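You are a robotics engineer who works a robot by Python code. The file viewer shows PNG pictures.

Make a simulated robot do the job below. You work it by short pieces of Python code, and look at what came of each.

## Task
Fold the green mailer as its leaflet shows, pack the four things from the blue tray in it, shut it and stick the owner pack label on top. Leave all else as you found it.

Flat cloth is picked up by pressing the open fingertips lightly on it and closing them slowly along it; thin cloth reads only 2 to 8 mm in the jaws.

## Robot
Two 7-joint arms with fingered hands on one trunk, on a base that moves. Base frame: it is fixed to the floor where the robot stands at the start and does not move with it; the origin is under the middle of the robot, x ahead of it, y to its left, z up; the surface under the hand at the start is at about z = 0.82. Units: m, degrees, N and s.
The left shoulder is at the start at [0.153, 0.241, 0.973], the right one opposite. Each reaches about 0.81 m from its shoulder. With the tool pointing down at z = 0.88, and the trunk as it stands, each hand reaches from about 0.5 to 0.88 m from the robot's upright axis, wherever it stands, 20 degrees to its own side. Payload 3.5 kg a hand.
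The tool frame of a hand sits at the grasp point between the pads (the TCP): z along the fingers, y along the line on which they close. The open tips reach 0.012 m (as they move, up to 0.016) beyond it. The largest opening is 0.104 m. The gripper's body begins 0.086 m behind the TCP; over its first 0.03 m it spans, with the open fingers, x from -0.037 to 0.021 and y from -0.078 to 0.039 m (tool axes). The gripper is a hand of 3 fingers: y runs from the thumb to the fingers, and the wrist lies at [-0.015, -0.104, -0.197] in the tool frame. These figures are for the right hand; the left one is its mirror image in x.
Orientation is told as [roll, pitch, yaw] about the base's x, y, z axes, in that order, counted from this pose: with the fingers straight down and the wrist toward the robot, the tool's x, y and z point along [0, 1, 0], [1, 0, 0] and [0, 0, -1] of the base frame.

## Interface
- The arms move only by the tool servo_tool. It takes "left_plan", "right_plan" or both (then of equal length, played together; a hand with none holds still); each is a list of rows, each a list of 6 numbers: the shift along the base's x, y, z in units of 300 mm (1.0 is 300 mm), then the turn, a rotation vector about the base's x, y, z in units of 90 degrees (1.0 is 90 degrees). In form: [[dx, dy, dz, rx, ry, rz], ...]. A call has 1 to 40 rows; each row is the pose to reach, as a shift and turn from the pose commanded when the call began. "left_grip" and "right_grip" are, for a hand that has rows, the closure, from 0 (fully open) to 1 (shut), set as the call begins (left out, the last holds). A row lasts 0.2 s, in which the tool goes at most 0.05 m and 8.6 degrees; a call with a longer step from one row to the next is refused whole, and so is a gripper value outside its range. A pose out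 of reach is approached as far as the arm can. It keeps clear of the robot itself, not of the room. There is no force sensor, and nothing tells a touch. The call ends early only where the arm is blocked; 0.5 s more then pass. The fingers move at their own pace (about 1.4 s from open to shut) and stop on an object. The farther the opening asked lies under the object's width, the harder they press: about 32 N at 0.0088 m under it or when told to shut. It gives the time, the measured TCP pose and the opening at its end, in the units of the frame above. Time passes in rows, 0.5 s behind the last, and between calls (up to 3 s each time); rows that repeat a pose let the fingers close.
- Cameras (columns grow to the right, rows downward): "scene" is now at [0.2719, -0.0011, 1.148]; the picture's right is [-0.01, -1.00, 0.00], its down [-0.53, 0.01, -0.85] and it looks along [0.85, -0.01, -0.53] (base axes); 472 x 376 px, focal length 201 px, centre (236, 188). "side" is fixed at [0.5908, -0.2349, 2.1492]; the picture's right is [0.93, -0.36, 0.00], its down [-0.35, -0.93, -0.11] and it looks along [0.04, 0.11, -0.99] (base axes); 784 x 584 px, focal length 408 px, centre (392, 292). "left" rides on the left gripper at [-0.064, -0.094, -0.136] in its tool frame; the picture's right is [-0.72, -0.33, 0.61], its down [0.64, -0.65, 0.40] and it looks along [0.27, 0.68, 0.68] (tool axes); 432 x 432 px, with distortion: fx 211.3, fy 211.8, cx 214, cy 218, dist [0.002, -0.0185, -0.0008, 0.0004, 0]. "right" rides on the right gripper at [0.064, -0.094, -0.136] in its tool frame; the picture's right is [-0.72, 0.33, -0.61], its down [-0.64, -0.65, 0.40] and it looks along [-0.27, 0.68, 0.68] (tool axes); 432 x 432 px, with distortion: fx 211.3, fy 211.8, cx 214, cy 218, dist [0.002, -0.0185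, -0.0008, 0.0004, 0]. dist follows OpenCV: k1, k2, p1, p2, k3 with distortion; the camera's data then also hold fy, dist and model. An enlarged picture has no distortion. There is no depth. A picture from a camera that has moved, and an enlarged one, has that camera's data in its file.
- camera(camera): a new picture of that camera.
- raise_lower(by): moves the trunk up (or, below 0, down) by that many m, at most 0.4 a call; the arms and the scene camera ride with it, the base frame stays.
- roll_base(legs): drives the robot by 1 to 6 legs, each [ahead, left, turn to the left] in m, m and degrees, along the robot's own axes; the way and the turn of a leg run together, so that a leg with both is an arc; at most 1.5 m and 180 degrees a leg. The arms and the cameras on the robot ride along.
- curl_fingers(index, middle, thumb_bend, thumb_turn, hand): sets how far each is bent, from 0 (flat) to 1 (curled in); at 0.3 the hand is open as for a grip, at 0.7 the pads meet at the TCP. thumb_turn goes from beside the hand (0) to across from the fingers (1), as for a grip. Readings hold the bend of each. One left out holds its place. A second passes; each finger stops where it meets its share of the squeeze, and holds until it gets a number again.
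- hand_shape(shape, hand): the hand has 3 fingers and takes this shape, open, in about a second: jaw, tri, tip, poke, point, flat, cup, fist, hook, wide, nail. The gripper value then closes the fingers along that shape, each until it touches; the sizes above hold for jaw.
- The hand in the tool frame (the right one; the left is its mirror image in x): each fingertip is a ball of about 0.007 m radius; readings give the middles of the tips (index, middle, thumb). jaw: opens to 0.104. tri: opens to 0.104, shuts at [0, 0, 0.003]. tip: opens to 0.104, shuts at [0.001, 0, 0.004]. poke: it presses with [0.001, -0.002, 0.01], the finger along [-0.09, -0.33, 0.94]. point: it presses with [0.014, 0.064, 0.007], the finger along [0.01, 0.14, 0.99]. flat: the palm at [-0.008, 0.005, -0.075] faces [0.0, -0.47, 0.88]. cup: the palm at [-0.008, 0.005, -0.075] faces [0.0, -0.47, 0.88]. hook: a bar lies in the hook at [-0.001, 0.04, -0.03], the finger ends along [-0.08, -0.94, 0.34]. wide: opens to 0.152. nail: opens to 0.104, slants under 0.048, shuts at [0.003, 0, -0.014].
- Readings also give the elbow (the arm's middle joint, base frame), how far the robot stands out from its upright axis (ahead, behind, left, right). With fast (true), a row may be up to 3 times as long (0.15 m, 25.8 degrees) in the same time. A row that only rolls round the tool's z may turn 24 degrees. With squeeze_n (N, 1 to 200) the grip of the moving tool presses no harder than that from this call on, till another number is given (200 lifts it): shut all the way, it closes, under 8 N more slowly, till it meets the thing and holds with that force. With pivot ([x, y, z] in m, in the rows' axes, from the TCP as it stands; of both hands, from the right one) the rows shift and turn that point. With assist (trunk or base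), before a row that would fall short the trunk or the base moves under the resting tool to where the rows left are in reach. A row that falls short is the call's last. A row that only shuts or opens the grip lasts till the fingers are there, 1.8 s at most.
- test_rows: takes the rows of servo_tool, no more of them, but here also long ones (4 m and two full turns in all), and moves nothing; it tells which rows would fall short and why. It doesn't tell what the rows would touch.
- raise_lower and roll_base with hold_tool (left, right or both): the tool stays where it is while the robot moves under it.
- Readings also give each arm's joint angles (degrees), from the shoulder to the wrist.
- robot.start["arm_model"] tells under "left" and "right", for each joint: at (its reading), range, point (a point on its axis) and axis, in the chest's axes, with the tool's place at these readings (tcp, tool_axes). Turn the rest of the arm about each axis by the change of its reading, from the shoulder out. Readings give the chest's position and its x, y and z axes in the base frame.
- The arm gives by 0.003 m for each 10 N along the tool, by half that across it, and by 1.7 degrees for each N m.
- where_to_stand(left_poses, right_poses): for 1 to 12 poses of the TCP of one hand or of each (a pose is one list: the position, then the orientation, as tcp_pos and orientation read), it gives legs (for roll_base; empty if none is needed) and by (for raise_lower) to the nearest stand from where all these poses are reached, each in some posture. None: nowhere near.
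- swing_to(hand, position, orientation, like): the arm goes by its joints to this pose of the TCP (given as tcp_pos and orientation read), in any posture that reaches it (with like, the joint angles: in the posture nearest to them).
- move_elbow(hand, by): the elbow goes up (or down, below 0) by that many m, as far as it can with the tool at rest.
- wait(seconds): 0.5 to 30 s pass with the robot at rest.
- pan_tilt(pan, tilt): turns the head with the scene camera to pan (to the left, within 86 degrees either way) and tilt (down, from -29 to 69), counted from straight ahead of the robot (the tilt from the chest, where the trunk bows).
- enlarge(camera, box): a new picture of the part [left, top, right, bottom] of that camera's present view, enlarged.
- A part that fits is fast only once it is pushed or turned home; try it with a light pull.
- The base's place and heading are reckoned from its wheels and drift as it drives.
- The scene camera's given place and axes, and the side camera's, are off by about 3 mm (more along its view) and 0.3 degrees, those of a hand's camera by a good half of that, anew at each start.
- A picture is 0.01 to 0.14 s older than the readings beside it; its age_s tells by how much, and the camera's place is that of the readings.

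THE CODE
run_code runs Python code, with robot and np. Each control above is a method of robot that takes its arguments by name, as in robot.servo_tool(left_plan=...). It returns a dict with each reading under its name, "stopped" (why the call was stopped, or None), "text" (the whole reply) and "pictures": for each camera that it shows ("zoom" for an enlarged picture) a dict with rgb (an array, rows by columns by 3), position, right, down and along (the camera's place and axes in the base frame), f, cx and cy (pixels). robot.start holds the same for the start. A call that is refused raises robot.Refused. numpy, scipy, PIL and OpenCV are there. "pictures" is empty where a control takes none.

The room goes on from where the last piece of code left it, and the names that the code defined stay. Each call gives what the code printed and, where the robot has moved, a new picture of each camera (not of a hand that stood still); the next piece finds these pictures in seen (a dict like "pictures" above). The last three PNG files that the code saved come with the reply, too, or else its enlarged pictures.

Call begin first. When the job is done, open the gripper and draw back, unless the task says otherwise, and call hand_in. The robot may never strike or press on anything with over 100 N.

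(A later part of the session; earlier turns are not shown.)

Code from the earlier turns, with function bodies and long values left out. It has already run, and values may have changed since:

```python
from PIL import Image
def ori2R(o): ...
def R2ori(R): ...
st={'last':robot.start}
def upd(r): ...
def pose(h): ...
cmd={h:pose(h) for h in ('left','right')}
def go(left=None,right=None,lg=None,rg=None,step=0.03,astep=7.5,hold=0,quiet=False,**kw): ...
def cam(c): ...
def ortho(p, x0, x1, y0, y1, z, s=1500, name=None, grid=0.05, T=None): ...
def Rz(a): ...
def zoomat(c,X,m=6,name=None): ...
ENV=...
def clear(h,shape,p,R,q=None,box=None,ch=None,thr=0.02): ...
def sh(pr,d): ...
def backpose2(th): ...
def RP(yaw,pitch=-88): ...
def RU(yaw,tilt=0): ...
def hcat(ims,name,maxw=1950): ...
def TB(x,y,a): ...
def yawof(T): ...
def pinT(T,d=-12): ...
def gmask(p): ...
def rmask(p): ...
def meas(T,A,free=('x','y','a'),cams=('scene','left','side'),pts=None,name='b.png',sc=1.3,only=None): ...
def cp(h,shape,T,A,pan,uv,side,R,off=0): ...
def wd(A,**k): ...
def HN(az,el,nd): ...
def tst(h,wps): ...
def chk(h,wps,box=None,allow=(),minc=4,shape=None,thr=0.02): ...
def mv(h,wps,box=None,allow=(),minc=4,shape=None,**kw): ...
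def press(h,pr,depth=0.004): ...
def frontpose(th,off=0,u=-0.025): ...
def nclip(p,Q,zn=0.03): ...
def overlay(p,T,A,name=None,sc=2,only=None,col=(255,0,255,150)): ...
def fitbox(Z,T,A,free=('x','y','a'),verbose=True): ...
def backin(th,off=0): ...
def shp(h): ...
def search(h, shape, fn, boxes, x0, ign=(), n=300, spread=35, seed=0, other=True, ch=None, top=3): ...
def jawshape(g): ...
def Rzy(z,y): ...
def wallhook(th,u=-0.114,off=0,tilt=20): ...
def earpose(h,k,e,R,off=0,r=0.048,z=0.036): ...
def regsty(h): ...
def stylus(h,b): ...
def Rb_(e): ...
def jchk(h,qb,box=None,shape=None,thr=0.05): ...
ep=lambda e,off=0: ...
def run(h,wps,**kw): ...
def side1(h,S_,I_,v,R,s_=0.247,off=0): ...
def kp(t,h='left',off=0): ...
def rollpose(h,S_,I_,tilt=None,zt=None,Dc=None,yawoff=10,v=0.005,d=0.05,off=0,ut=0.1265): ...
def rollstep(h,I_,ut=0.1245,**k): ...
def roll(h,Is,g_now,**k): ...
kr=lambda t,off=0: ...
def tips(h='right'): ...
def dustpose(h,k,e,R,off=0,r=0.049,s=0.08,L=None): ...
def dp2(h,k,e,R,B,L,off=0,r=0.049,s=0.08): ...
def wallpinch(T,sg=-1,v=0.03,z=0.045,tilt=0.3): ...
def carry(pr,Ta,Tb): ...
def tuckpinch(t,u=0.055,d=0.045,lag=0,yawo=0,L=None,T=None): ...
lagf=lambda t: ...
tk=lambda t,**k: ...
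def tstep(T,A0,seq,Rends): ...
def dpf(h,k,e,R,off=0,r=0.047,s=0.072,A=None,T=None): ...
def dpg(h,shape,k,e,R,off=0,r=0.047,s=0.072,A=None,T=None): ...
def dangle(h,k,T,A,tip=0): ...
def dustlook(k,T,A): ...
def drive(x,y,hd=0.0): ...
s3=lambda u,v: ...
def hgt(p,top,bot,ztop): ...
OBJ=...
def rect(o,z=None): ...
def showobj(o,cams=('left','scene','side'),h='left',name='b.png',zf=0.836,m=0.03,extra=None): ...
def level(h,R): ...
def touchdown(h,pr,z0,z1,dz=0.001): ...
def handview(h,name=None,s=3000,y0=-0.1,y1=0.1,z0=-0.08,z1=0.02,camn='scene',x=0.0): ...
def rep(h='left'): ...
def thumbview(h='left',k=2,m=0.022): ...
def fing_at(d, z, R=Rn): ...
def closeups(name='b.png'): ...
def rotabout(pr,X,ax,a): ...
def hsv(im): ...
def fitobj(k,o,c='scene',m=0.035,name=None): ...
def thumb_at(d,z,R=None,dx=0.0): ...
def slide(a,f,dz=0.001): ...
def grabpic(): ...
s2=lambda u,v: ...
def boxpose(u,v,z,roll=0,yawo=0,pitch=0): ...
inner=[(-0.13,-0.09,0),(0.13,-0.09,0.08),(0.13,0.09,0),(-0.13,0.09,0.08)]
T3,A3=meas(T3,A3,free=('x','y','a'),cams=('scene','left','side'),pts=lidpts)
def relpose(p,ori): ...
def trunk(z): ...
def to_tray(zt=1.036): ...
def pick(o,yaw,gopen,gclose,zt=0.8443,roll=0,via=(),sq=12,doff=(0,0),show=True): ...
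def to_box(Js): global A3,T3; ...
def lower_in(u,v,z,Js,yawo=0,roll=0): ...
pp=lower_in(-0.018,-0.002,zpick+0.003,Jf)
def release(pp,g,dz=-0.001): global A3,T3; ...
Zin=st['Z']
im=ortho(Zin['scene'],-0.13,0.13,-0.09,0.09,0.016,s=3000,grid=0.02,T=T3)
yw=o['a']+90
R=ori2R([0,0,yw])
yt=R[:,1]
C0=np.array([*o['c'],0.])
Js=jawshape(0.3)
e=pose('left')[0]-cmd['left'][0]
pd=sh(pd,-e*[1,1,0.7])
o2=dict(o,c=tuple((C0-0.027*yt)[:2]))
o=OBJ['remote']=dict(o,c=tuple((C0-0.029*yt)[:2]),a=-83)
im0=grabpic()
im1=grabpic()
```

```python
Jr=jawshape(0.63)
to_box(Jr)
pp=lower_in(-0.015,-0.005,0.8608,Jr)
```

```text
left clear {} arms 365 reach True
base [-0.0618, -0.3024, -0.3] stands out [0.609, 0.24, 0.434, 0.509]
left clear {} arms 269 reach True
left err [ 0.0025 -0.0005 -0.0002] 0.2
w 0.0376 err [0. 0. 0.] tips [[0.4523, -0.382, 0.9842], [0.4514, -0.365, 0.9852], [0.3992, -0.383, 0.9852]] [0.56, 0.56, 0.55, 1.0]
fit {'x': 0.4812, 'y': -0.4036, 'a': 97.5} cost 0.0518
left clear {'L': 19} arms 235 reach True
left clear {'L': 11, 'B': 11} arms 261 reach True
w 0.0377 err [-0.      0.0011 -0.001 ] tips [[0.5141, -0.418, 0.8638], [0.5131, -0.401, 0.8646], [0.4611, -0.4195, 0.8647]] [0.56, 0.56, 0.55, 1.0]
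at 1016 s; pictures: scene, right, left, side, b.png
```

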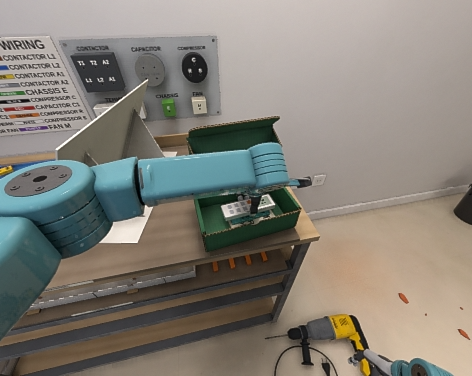

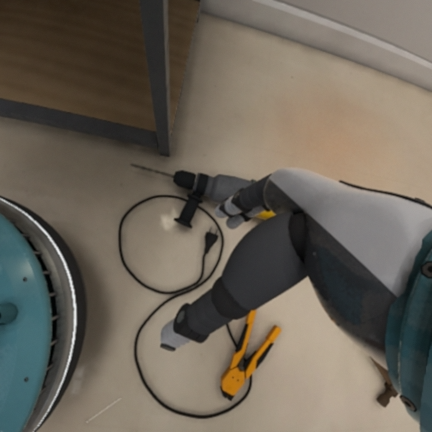

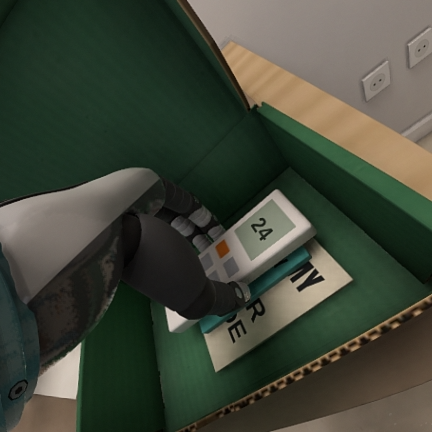

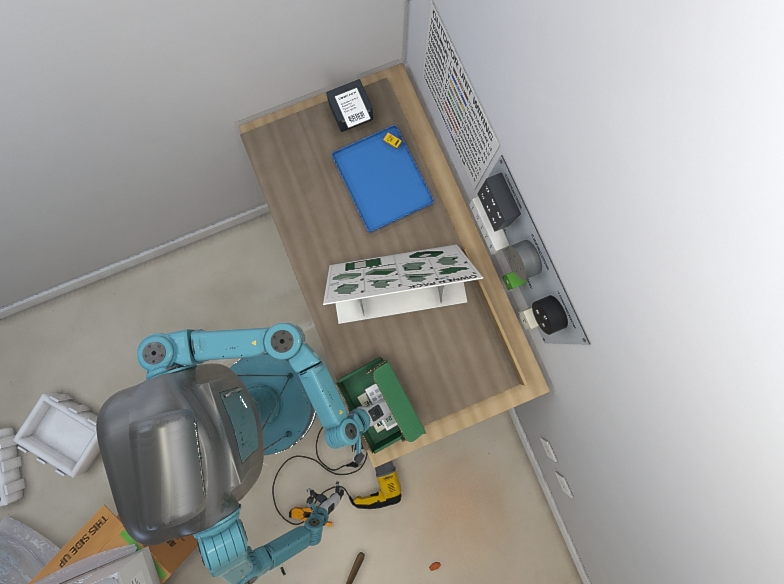

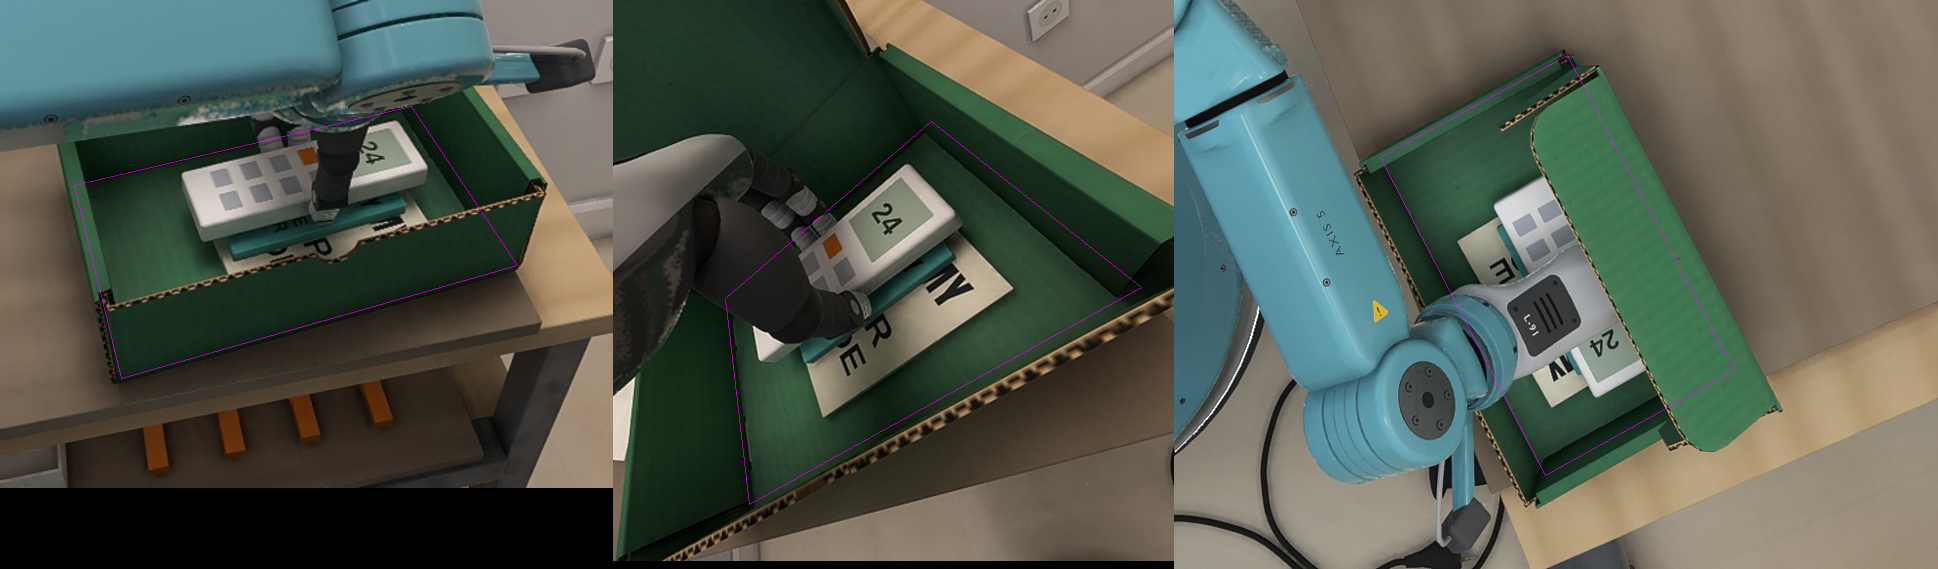

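```python
release(pp,0.48,dz=0.0)
Zin=st['Z']
im=ortho(Zin['scene'],-0.13,0.13,-0.09,0.09,0.032,s=3000,grid=0.02,T=T3); im.rotate(90,expand=True).save('a.png')
to_tray()
OBJ['cells']=fitobj('cells',dict(OBJ['cells'],top=0.847),c='scene'); i1=st['fo']
oc=fitobj('cells',OBJ['cells'],c='side'); hcat([i1,st['fo']],'b.png')
```

```text
w 0.0381 err [ 0.0002 -0.0012  0.0021] tips [[0.5143, -0.4203, 0.8589], [0.5133, -0.4033, 0.8597], [0.4613, -0.4218, 0.8598]] [0.56, 0.56, 0.55, 1.0]
w 0.0536 err [-0.0003 -0.0003 -0.002 ] tips [[0.5234, -0.4197, 0.8554], [0.5206, -0.401, 0.8553], [0.4545, -0.4215, 0.8561]] [0.49, 0.49, 0.49, 1.0]
left clear {'B': 9, 'L': 8} arms 230 reach True
left clear {} arms 287 reach True
base [0.0871, 0.0289, -0.2] stands out [0.616, 0.24, 0.455, 0.509]
t=1033.0 stopped=None
 left [0.6368 0.1676 0.9613] [-0.3 -0.5  0.1] w=0.0536 q=[  95.4   30.4  -48.5  117.4   55.2 -115.1   63.5]
 right [ 0.2735 -0.3606  0.3591] [ 16.7  28.5 -18.3] w=0.0979 q=[-16.   33.4  -4.   70.4  67.6 -29.8  -5.8]
[0.616, 0.24, 0.448, 0.511] [0.4865, 0.4041, 0.9899]
cells scene c [0.827  0.3768] a -53.3 size 0.0541 0.0303
cells side c [0.8279 0.3831] a -53.4 size 0.0544 0.0296
at 1033 s; pictures: scene, right, left, side, c.png, a.png, b.png
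```

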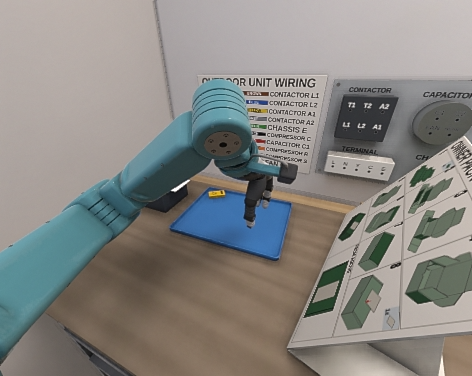

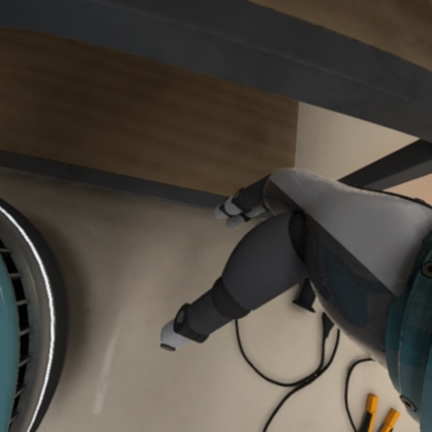

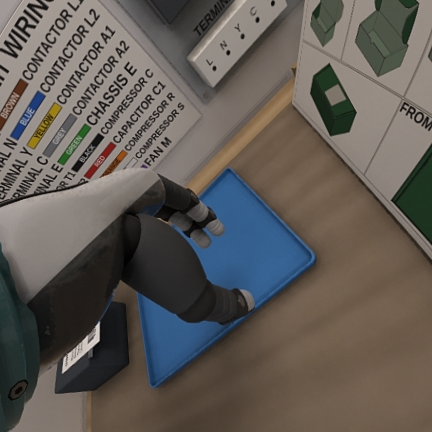

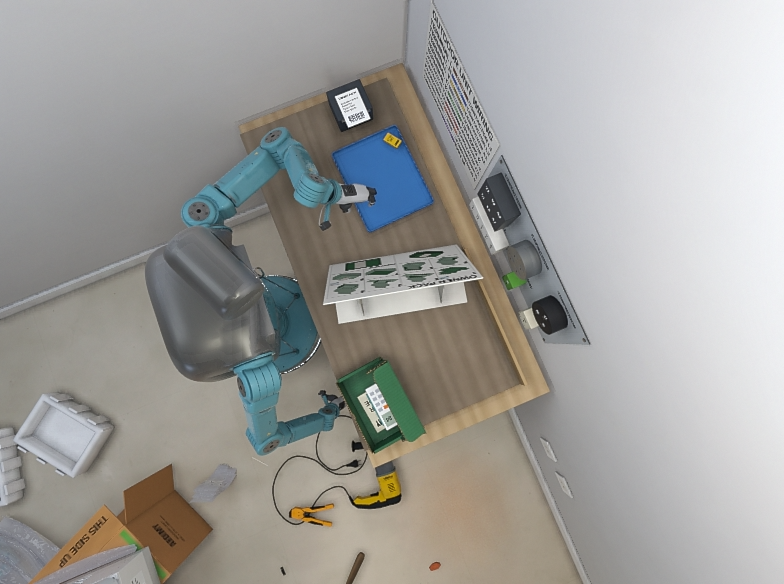

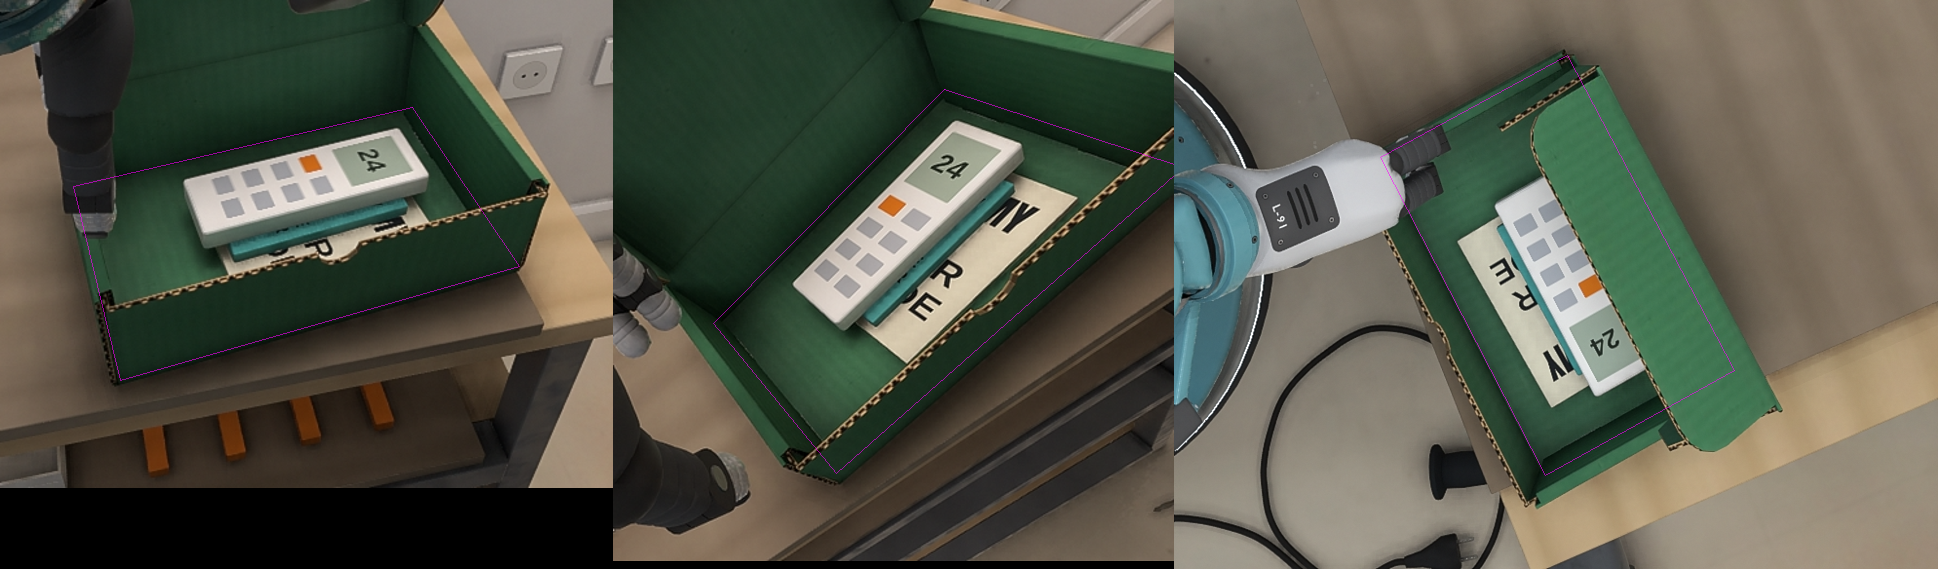

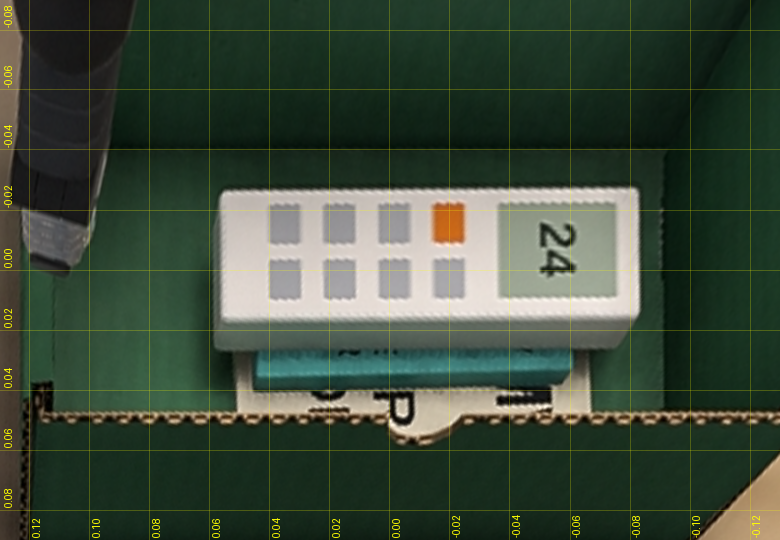

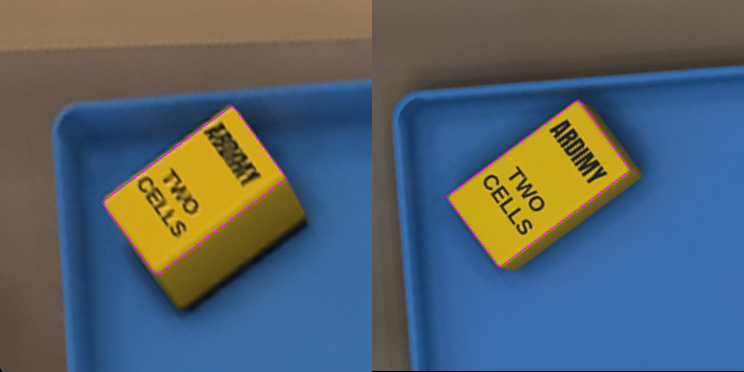

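```python
import inspect
o=OBJ['cells']
o2=fitobj('cells',o,'scene'); a=st['fo']
o3=fitobj('cells',o,'side'); b=st['fo']
hcat([a,b],'a.png')
p=cam('scene'); 
z=zoomat('scene',rect(dict(o,L=o['L']+0.12,W=o['W']+0.12)))
Image.fromarray(np.asarray(z['rgb']).astype(np.uint8)).save('b.png')
p=cam('side'); z=zoomat('side',rect(dict(o,L=o['L']+0.22,W=o['W']+0.22)))
Image.fromarray(np.asarray(z['rgb']).astype(np.uint8)).save('c.png')
print(ENV)
```

```text
cells scene c [0.8272 0.3768] a -53.3 size 0.0542 0.0303
cells side c [0.8279 0.3831] a -53.4 size 0.0544 0.0296
{'table': ((array([ 0.394, -0.592,  0.   ]), array([[ 0.9997, -0.0227,  0.    ],
       [ 0.0227,  0.9997,  0.    ],
       [ 0.    ,  0.    ,  1.    ]])), (0, 0, 0), (0.61, 1.24, 0.818)), 'board': ((array([ 0.386, -0.584,  0.   ]), array([[ 0.9997, -0.0227,  0.    ],
       [ 0.0227,  0.9997,  0.    ],
       [ 0.    ,  0.    ,  1.    ]])), (0, 0.055, 0.8), (0.54, 1.17, 0.832)), 'fence': ((array([ 0.396, -0.59 ,  0.   ]), array([[ 0.9997, -0.0227,  0.    ],
       [ 0.0227,  0.9997,  0.    ],
       [ 0.    ,  0.    ,  1.    ]])), (0.525, 0.055, 0.8), (0.54, 0.56, 0.88)), 'wall': ((array([ 0.396, -0.59 ,  0.   ]), array([[ 0.9997, -0.0227,  0.    ],
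       [ 0.0227,  0.9997,  0.    ],
       [ 0.    ,  0.    ,  1.    ]])), (0.58, -2, 0), (1, 2, 3)), 'leaflet': ((array([0.4863, 0.0562, 0.8418]), array([[ 0.9789, -0.1064, -0.1746],
       [-0.2045, -0.5032, -0.8396],
       [ 0.0014,  0.8576, -0.5144]])), (-0.005, 0, -0.004), (0.425, np.float64(0.2950814794588548), 0.004)), 'leafbase': ((array([ 0.4522, -0.1313,  0.    ]), array([[ 0.9781,  0.2079,  0.    ],
       [-0.2079,  0.9781, -0.    ],
       [-0.    ,  0.    ,  1.    ]])), (0, 0, 0.8), (0.42, 0.19, 0.845)), 'lwall': ((array([0.  , 0.65, 0.  ]), array([[1., 0., 0.],
       [0., 1., 0.],
       [0., 0., 1.]])), (-2, 0, 0), (2, 1, 3)), 'disp': ((array([0., 0., 0.]), array([[1., 0., 0.],
       [0., 1., 0.],
       [0., 0., 1.]])), (0.675, 0.468, 0.8), (0.8, 0.59, 0.909)), 'label': ((array([0., 0., 0.]), array([[1., 0., 0.],
       [0., 1., 0.],
       [0., 0., 1.]])), (0.698, 0.442, 0.903), (0.778, 0.47, 0.91))}
at 1033 s; pictures: a.png, b.png, c.png
```

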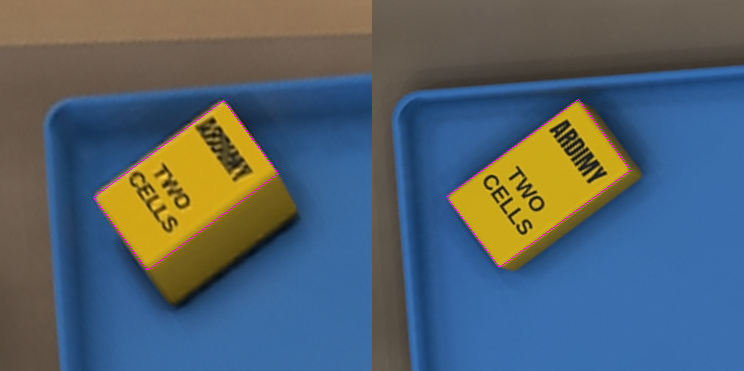

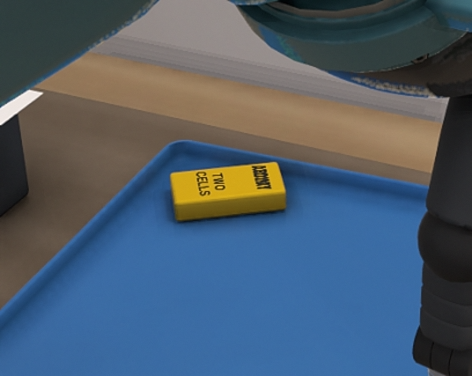

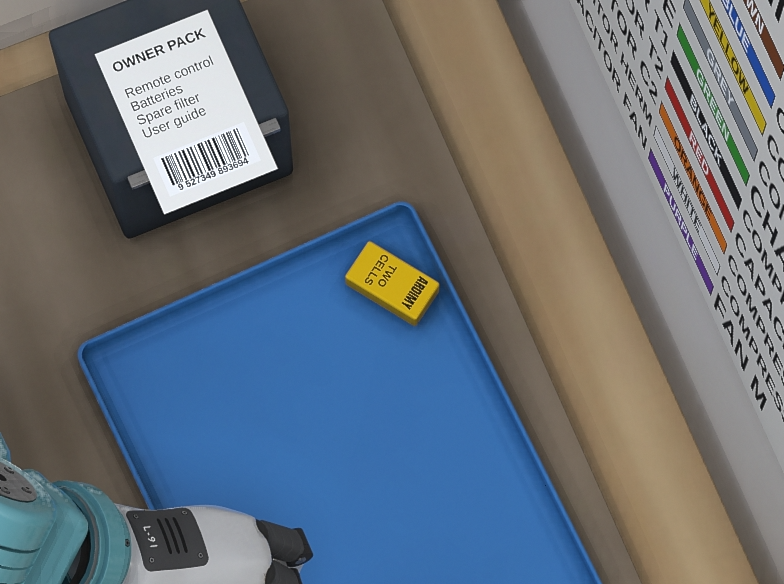

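```python
o=dict(OBJ['cells'],c=(0.8273,0.378),a=-53.3,W=0.030)
yaw=36.7; ex=np.array([-np.sin(np.radians(yaw)),np.cos(np.radians(yaw))]); ey=np.array([np.cos(np.radians(yaw)),np.sin(np.radians(yaw))])
doff=ex*0.005-ey*0.003
gop=0.59
R=ori2R([0,0,yaw]); pg=(np.array([o['c'][0]+doff[0],o['c'][1]+doff[1],0.8485]),R); Js=jawshape(gop)
mv('left',[(np.array([0.74,0.28,0.94]),ori2R([0,0,20])),sh(pg,[0,0,0.04])],lg=gop,minc=10,hold=2,squeeze_n=12,shape=Js); rep()
pg=(pg[0],level('left',R)); f=np.array(st['last']['left_fingertips']); pg[0][2]=0.845-(pg[1]@f.mean(0))[2]
go(left=[sh(pg,[0,0,0.014])],step=0.01,hold=1,quiet=True); rep()
showobj(o,name='a.png')
```

```text
left clear {} arms 365 reach True
left err [ 0.0014 -0.0014 -0.0017] 0.4
w 0.0424 err [ 0.0014 -0.0014 -0.0017] tips [[0.8493, 0.3908, 0.8832], [0.8387, 0.4049, 0.8824], [0.8001, 0.3617, 0.8839]] [0.54, 0.53, 0.53, 1.0]
w 0.0424 err [ 0.0003 -0.0013 -0.0005] tips [[0.8482, 0.391, 0.8588], [0.8376, 0.4051, 0.8581], [0.799, 0.3618, 0.8586]] [0.54, 0.53, 0.53, 1.0]
scaled 0.9959141981613892
at 1038 s; pictures: scene, left, side, a.png
```

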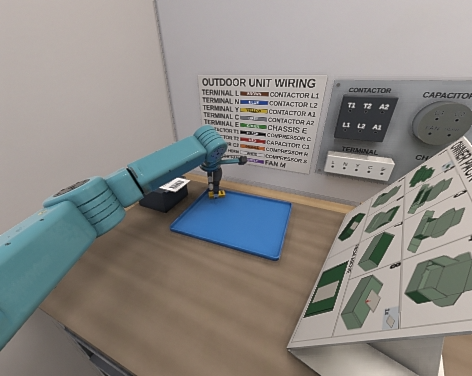

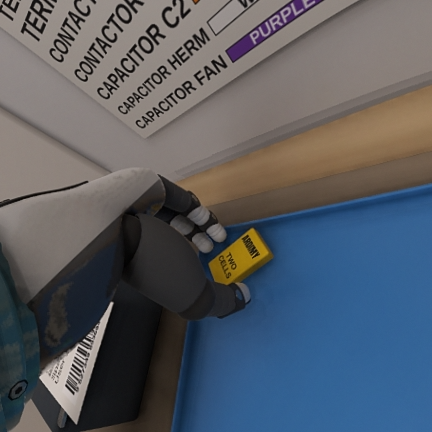

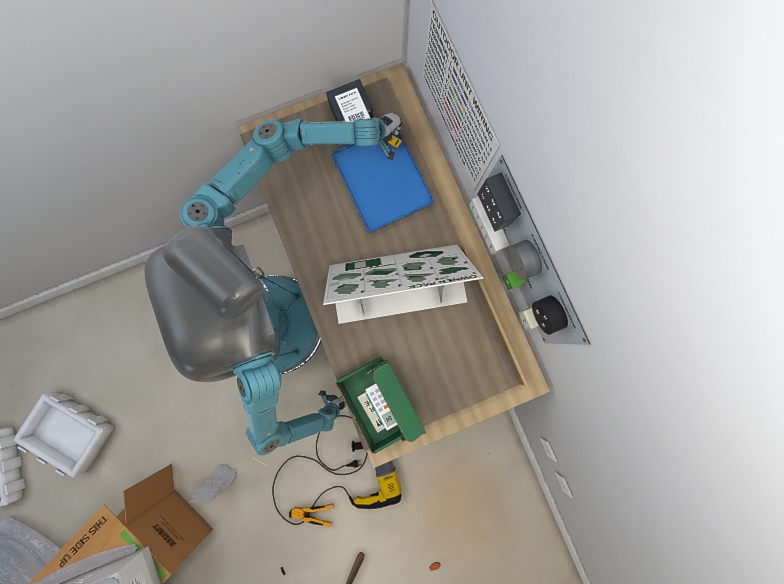

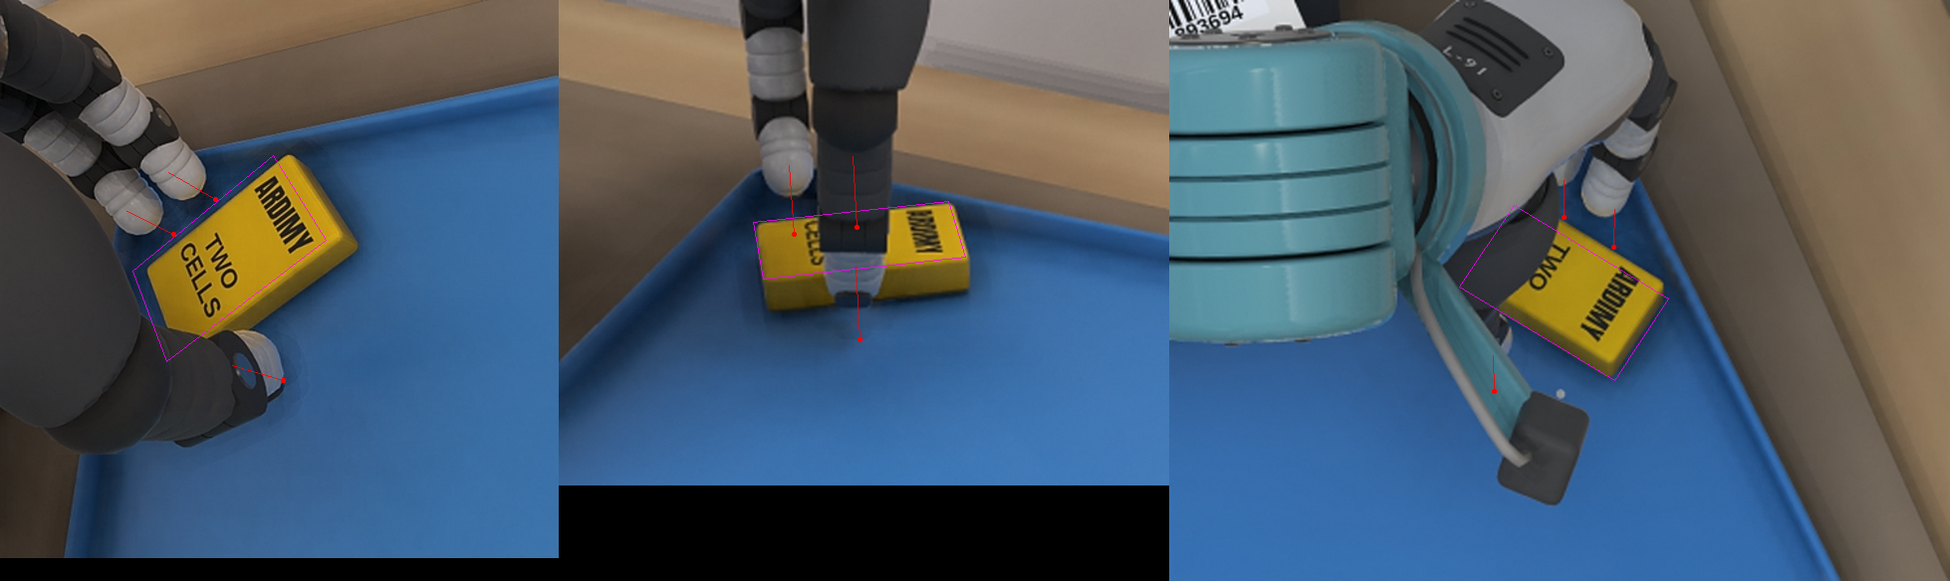

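```python
e=pose('left')[0]-cmd['left'][0]; pg=sh(pg,-e*[0,0,0.7])
mv('left',[pg],step=0.005,allow=('board','table'),hold=1,shape=Js); rep()
go(left=[pg],lg=0.95,hold=4,squeeze_n=12,quiet=True); rep()
go(left=[sh(pg,[0,0,0.02])],step=0.006,hold=1,quiet=True); rep()
closeups('a.png')
```

```text
left clear {'table': 20, 'board': 6} arms 365 reach True
w 0.0424 err [-0.     -0.0012 -0.0003] tips [[0.8479, 0.3911, 0.8453], [0.8373, 0.4052, 0.8446], [0.7987, 0.3619, 0.8451]] [0.54, 0.53, 0.53, 1.0]
w 0.0252 err [-0.     -0.001  -0.0004] tips [[0.8409, 0.3858, 0.8446], [0.8307, 0.3994, 0.845], [0.8057, 0.3663, 0.8453]] [0.61, 0.61, 0.6, 1.0]
left err [-0.0004 -0.0003 -0.0026] 0.4
w 0.0249 err [-0.0004 -0.0003 -0.0026] tips [[0.8405, 0.3865, 0.8624], [0.8303, 0.4001, 0.8628], [0.8053, 0.367, 0.8631]] [0.61, 0.61, 0.6, 1.0]
at 1042 s; pictures: scene, left, side, a.png
```

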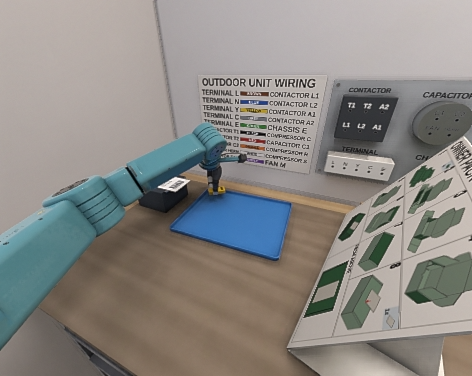

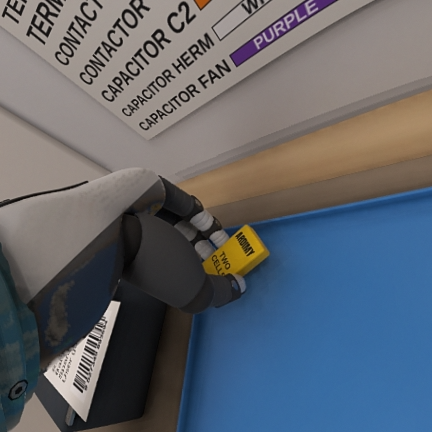

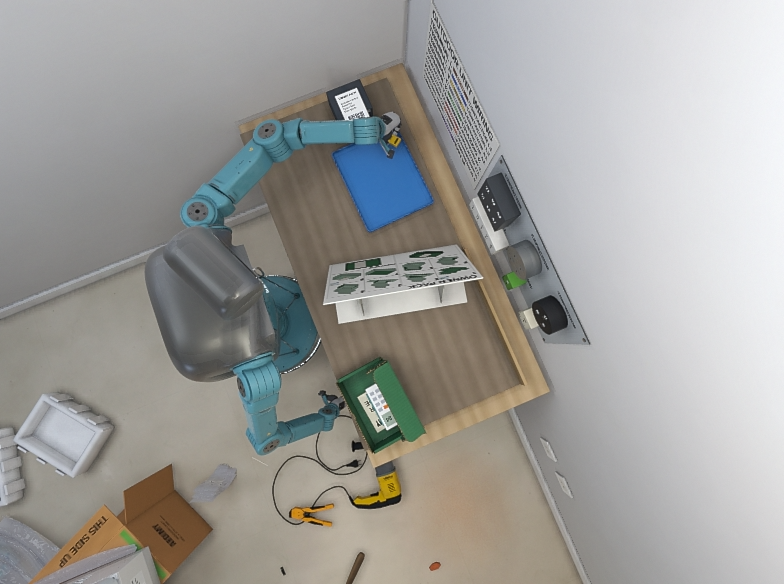

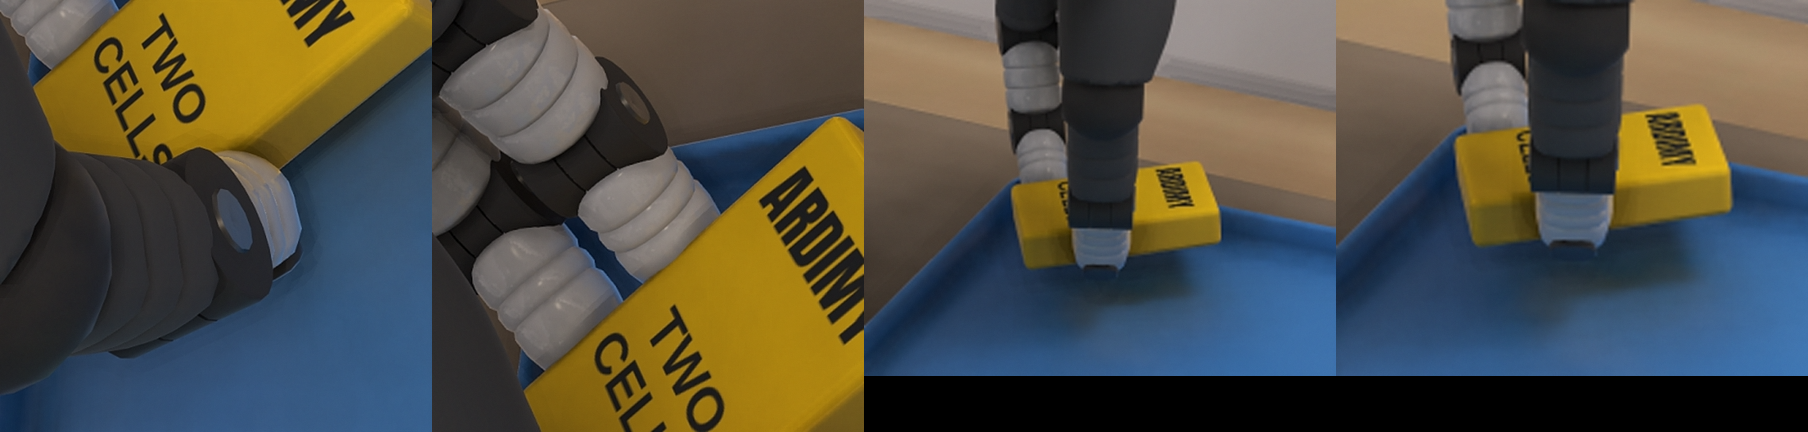

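```python
R2=Rz(25)@pg[1]; pd=(np.array([0.745,0.315,pg[0][2]]),R2); Jc=jawshape(0.76)
mv('left',[sh(pd,[0,0,0.02])],step=0.02,shape=Jc,hold=1); rep()
e=pose('left')[0]-cmd['left'][0]; print(e)
mv('left',[sh(pd,[0,0,0.0005])],step=0.005,allow=('board','table'),shape=Jc,hold=1); rep()
go(left=[cmd['left']],lg=0.5,hold=4,quiet=True); rep()
mv('left',[sh(pd,[0,0,0.04]),(np.array([0.70,0.24,0.93]),ori2R([0,0,0]))],shape=jawshape(0.5),allow=('board','table'),lg=0.5)
o=dict(o,c=(0.749,0.313),a=-28)
o2=fitobj('cells',o,'scene'); a=st['fo']
o3=fitobj('cells',o,'side'); b=st['fo']
hcat([a,b],'a.png')
```

```text
left clear {} arms 365 reach True
w 0.0249 err [ 0.0003 -0.0015 -0.0013] tips [[0.7598, 0.3274, 0.8637], [0.7448, 0.3355, 0.864], [0.736, 0.295, 0.8644]] [0.61, 0.61, 0.6, 1.0]
[ 0.0003 -0.0015 -0.0013]
left clear {'board': 6} arms 365 reach True
left err [-0.0001 -0.0019 -0.0022] 0.4
w 0.0252 err [-0.0001 -0.0019 -0.0022] tips [[0.7594, 0.327, 0.8433], [0.7444, 0.3351, 0.8437], [0.7356, 0.2946, 0.844]] [0.61, 0.61, 0.6, 1.0]
w 0.0499 err [ 0.     -0.0017 -0.0018] tips [[0.766, 0.339, 0.8435], [0.7515, 0.3471, 0.8432], [0.7283, 0.2835, 0.8442]] [0.5, 0.5, 0.52, 1.0]
left clear {'board': 19} arms 365 reach True
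cells scene c [0.7435 0.3129] a -26.6 size 0.0416 0.0286
cells side c [0.7759 0.3164] a -26.6 size 0.0075 0.0033
at 1049 s; pictures: scene, left, side, a.png
```

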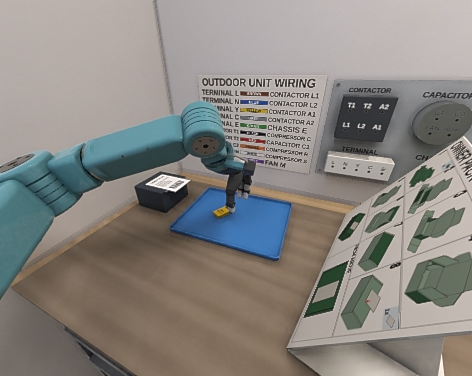

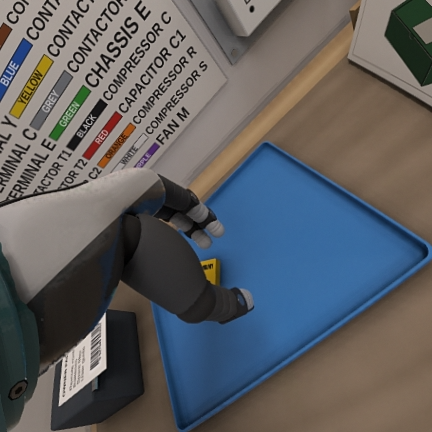

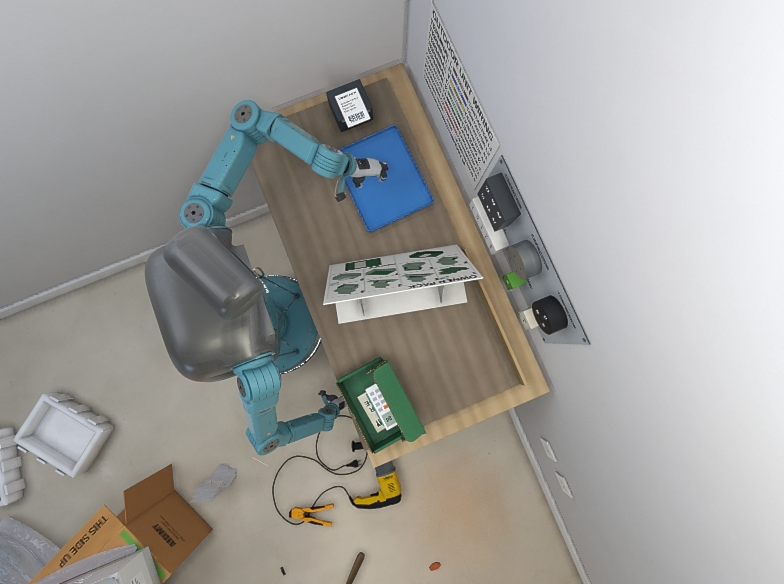

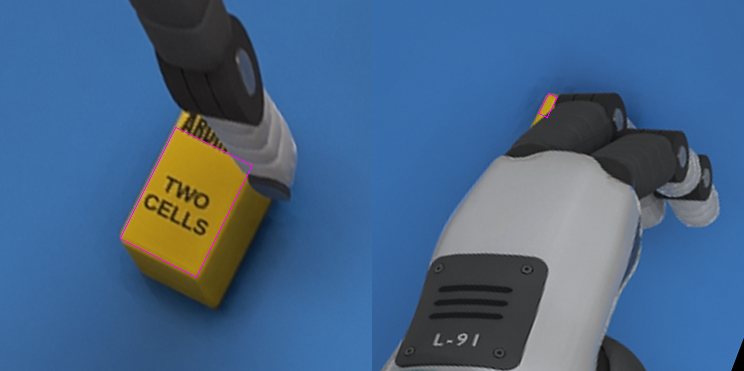

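```python
o=dict(o,c=(0.749,0.3105),a=-27); yaw=-27
ex=np.array([-np.sin(np.radians(yaw)),np.cos(np.radians(yaw))])
pg=pick(o,yaw,0.33,0.8,zt=0.8452,doff=-0.002*ex,sq=12)
closeups('b.png')
```

```text
left clear {} arms 365 reach True
left clear {'board': 5, 'table': 19} arms 365 reach True
left err [-0.0015 -0.0027 -0.0003] 0.2
w 0.0700 err [-0.0015 -0.0027 -0.0003] tips [[0.7807, 0.2831, 0.8434], [0.7906, 0.2972, 0.844], [0.709, 0.3267, 0.844]] [0.43, 0.43, 0.43, 0.99]
scaled 0.9959141981613892
left err [-0.0016 -0.0027 -0.0004] 0.3
w 0.0486 err [-0.0016 -0.0027 -0.0004] tips [[0.7729, 0.2879, 0.8436], [0.78, 0.3029, 0.8442], [0.7174, 0.3223, 0.8443]] [0.52, 0.51, 0.5, 1.0]
w 0.0486 err [-0.0003 -0.0015 -0.0001] tips [[0.7742, 0.289, 0.8639], [0.7812, 0.304, 0.8645], [0.7188, 0.3236, 0.8646]] [0.52, 0.51, 0.5, 1.0]
at 1055 s; pictures: scene, left, side, a.png, b.png
```

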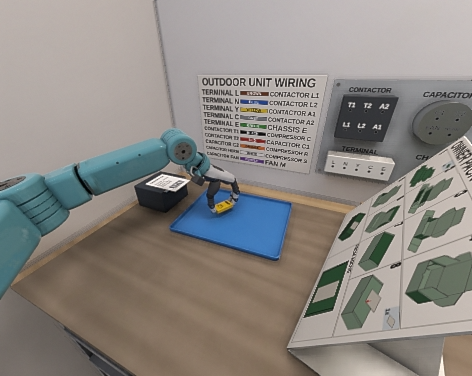

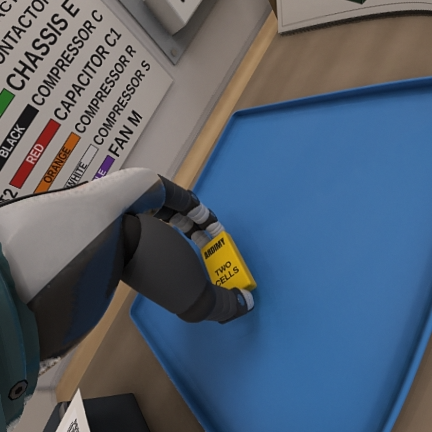

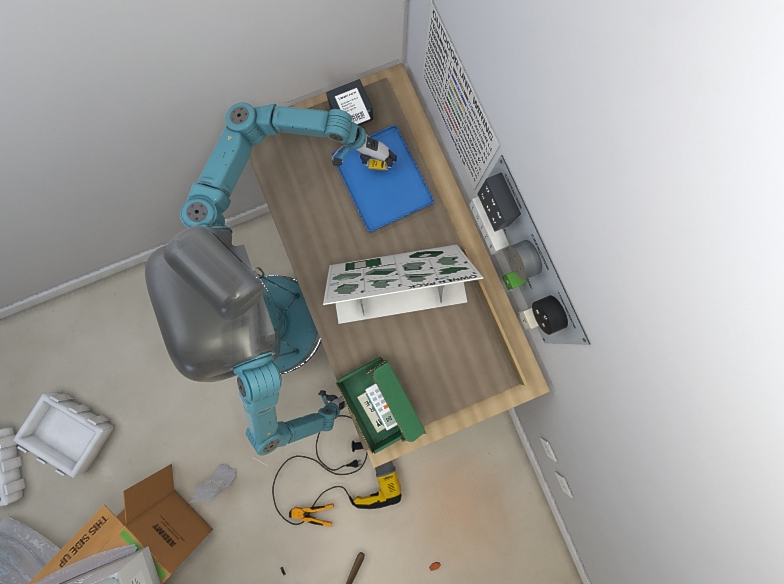

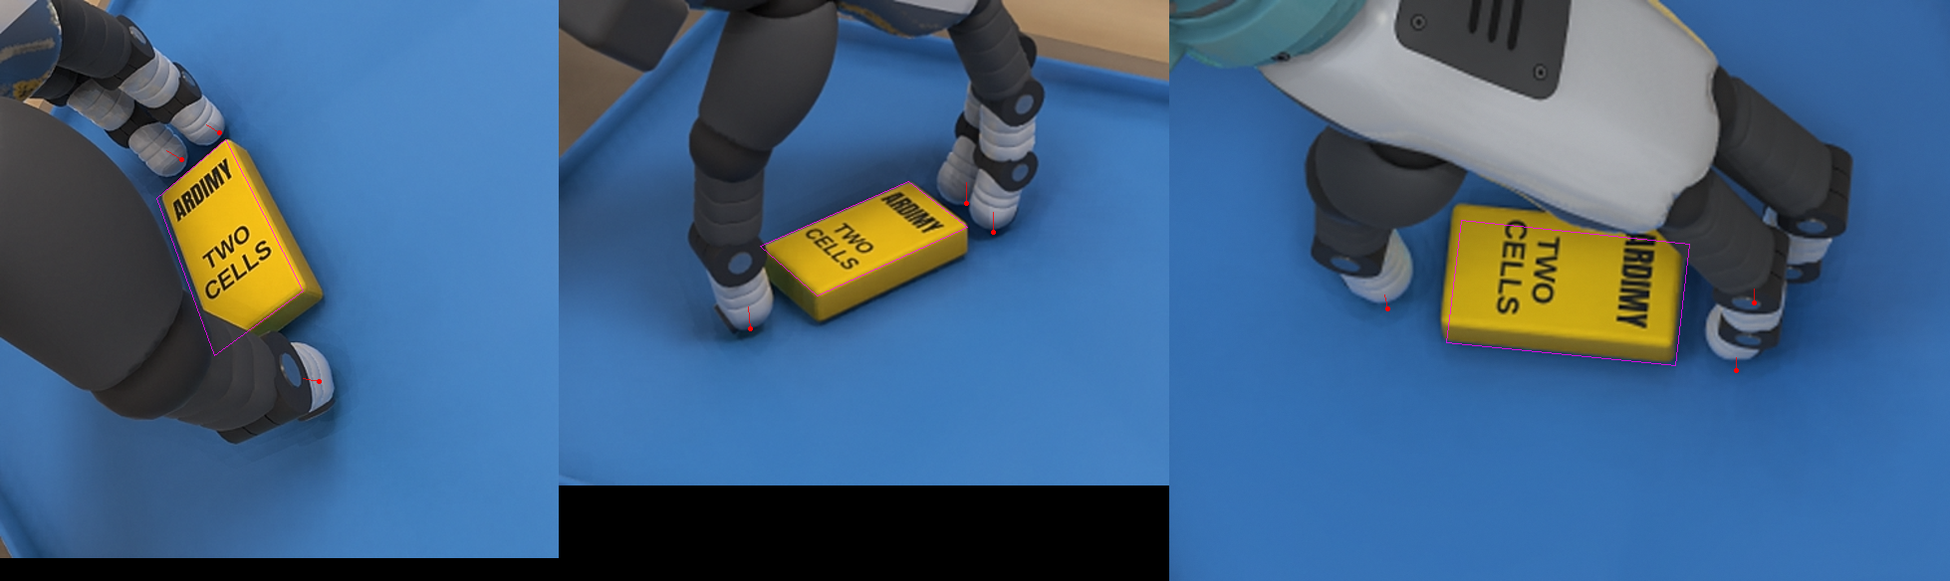

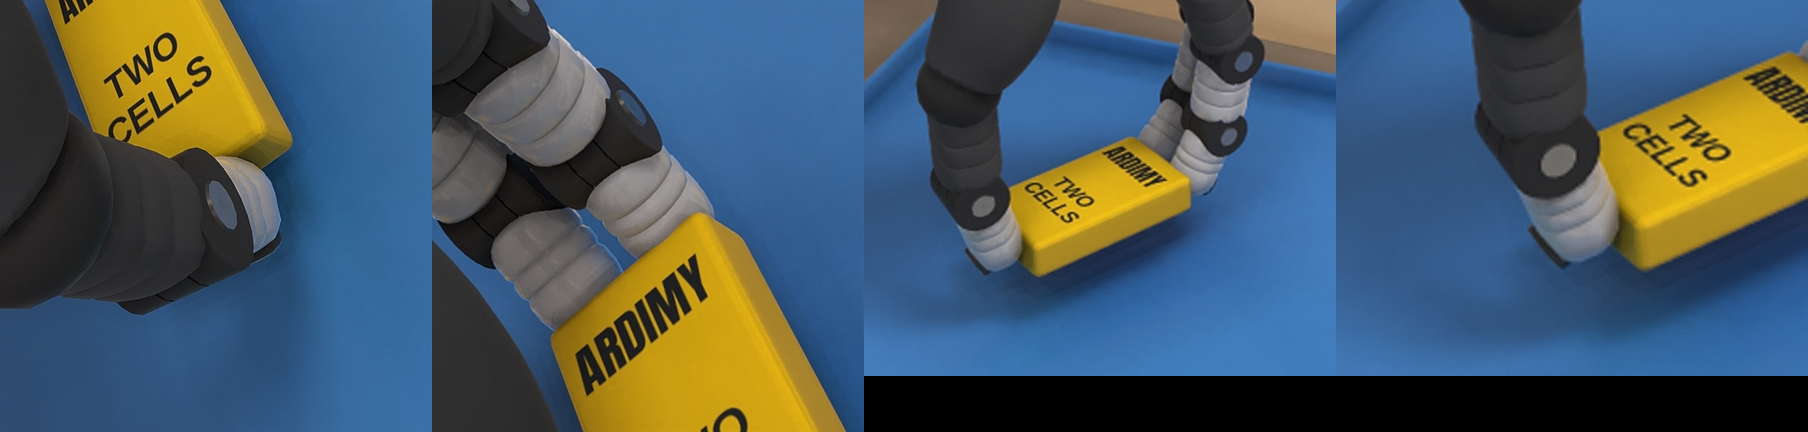

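```python
Js=jawshape(0.52)
a=grabpic(); upd(robot.wait(seconds=3)); b=grabpic(); rep()
print(np.abs(a.astype(int)-b.astype(int)).mean())
hcat([Image.fromarray(a),Image.fromarray(b)],'a.png')
print(pg[0], R2ori(pg[1]))
for u in (0.072,0.076,0.08):
  for v in (0.0,0.005,0.01):
    for roll in (0,6):
        pp=boxpose(u,v,0.846,roll=roll); print(u,v,roll,clear('left',jawshape(0.4),*pp,box=(T3,A3),thr=0.012))
```

```text
w 0.0486 err [-0.0004 -0.0012 -0.0002] tips [[0.7741, 0.2894, 0.8638], [0.7812, 0.3044, 0.8644], [0.7186, 0.3238, 0.8645]] [0.52, 0.51, 0.5, 1.0]
8.68936828417924
[0.7492 0.3098 0.8478] [ -0.      -0.4724 -27.    ]
0.072 0.0 0 {'board': 3, 'base': 1, 'B': 10, 'Dp': 7}
0.072 0.0 6 {'board': 2, 'base': 0, 'B': 10}
0.072 0.005 0 {'board': 3, 'base': 1, 'Dp': 10}
0.072 0.005 6 {'board': 2, 'base': 0}
0.072 0.01 0 {'board': 3, 'base': 1}
0.072 0.01 6 {'board': 2, 'base': 0}
0.076 0.0 0 {'board': 3, 'base': 1, 'B': 10, 'Dp': 4}
0.076 0.0 6 {'board': 2, 'base': 0, 'B': 10, 'Dp': 11}
0.076 0.005 0 {'board': 3, 'base': 1, 'Dp': 7}
0.076 0.005 6 {'board': 2, 'base': 0}
0.076 0.01 0 {'board': 3, 'base': 1, 'Dp': 10}
0.076 0.01 6 {'board': 2, 'base': 0}
0.08 0.0 0 {'board': 3, 'base': 1, 'B': 10, 'Rp': 9, 'Ip': 9, 'Dp': 2}
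0.08 0.0 6 {'board': 2, 'base': 0, 'B': 10, 'Ip': 11, 'Dp': 8}
0.08 0.005 0 {'board': 3, 'base': 1, 'Rp': 9, 'Ip': 9, 'Dp': 4}
0.08 0.005 6 {'board': 2, 'base': 0, 'Ip': 11, 'Dp': 10}
0.08 0.01 0 {'board': 3, 'base': 1, 'Rp': 9, 'Ip': 9, 'Dp': 7}
0.08 0.01 6 {'board': 2, 'base': 0, 'Ip': 11}
at 1058 s; pictures: scene, side, a.png
```

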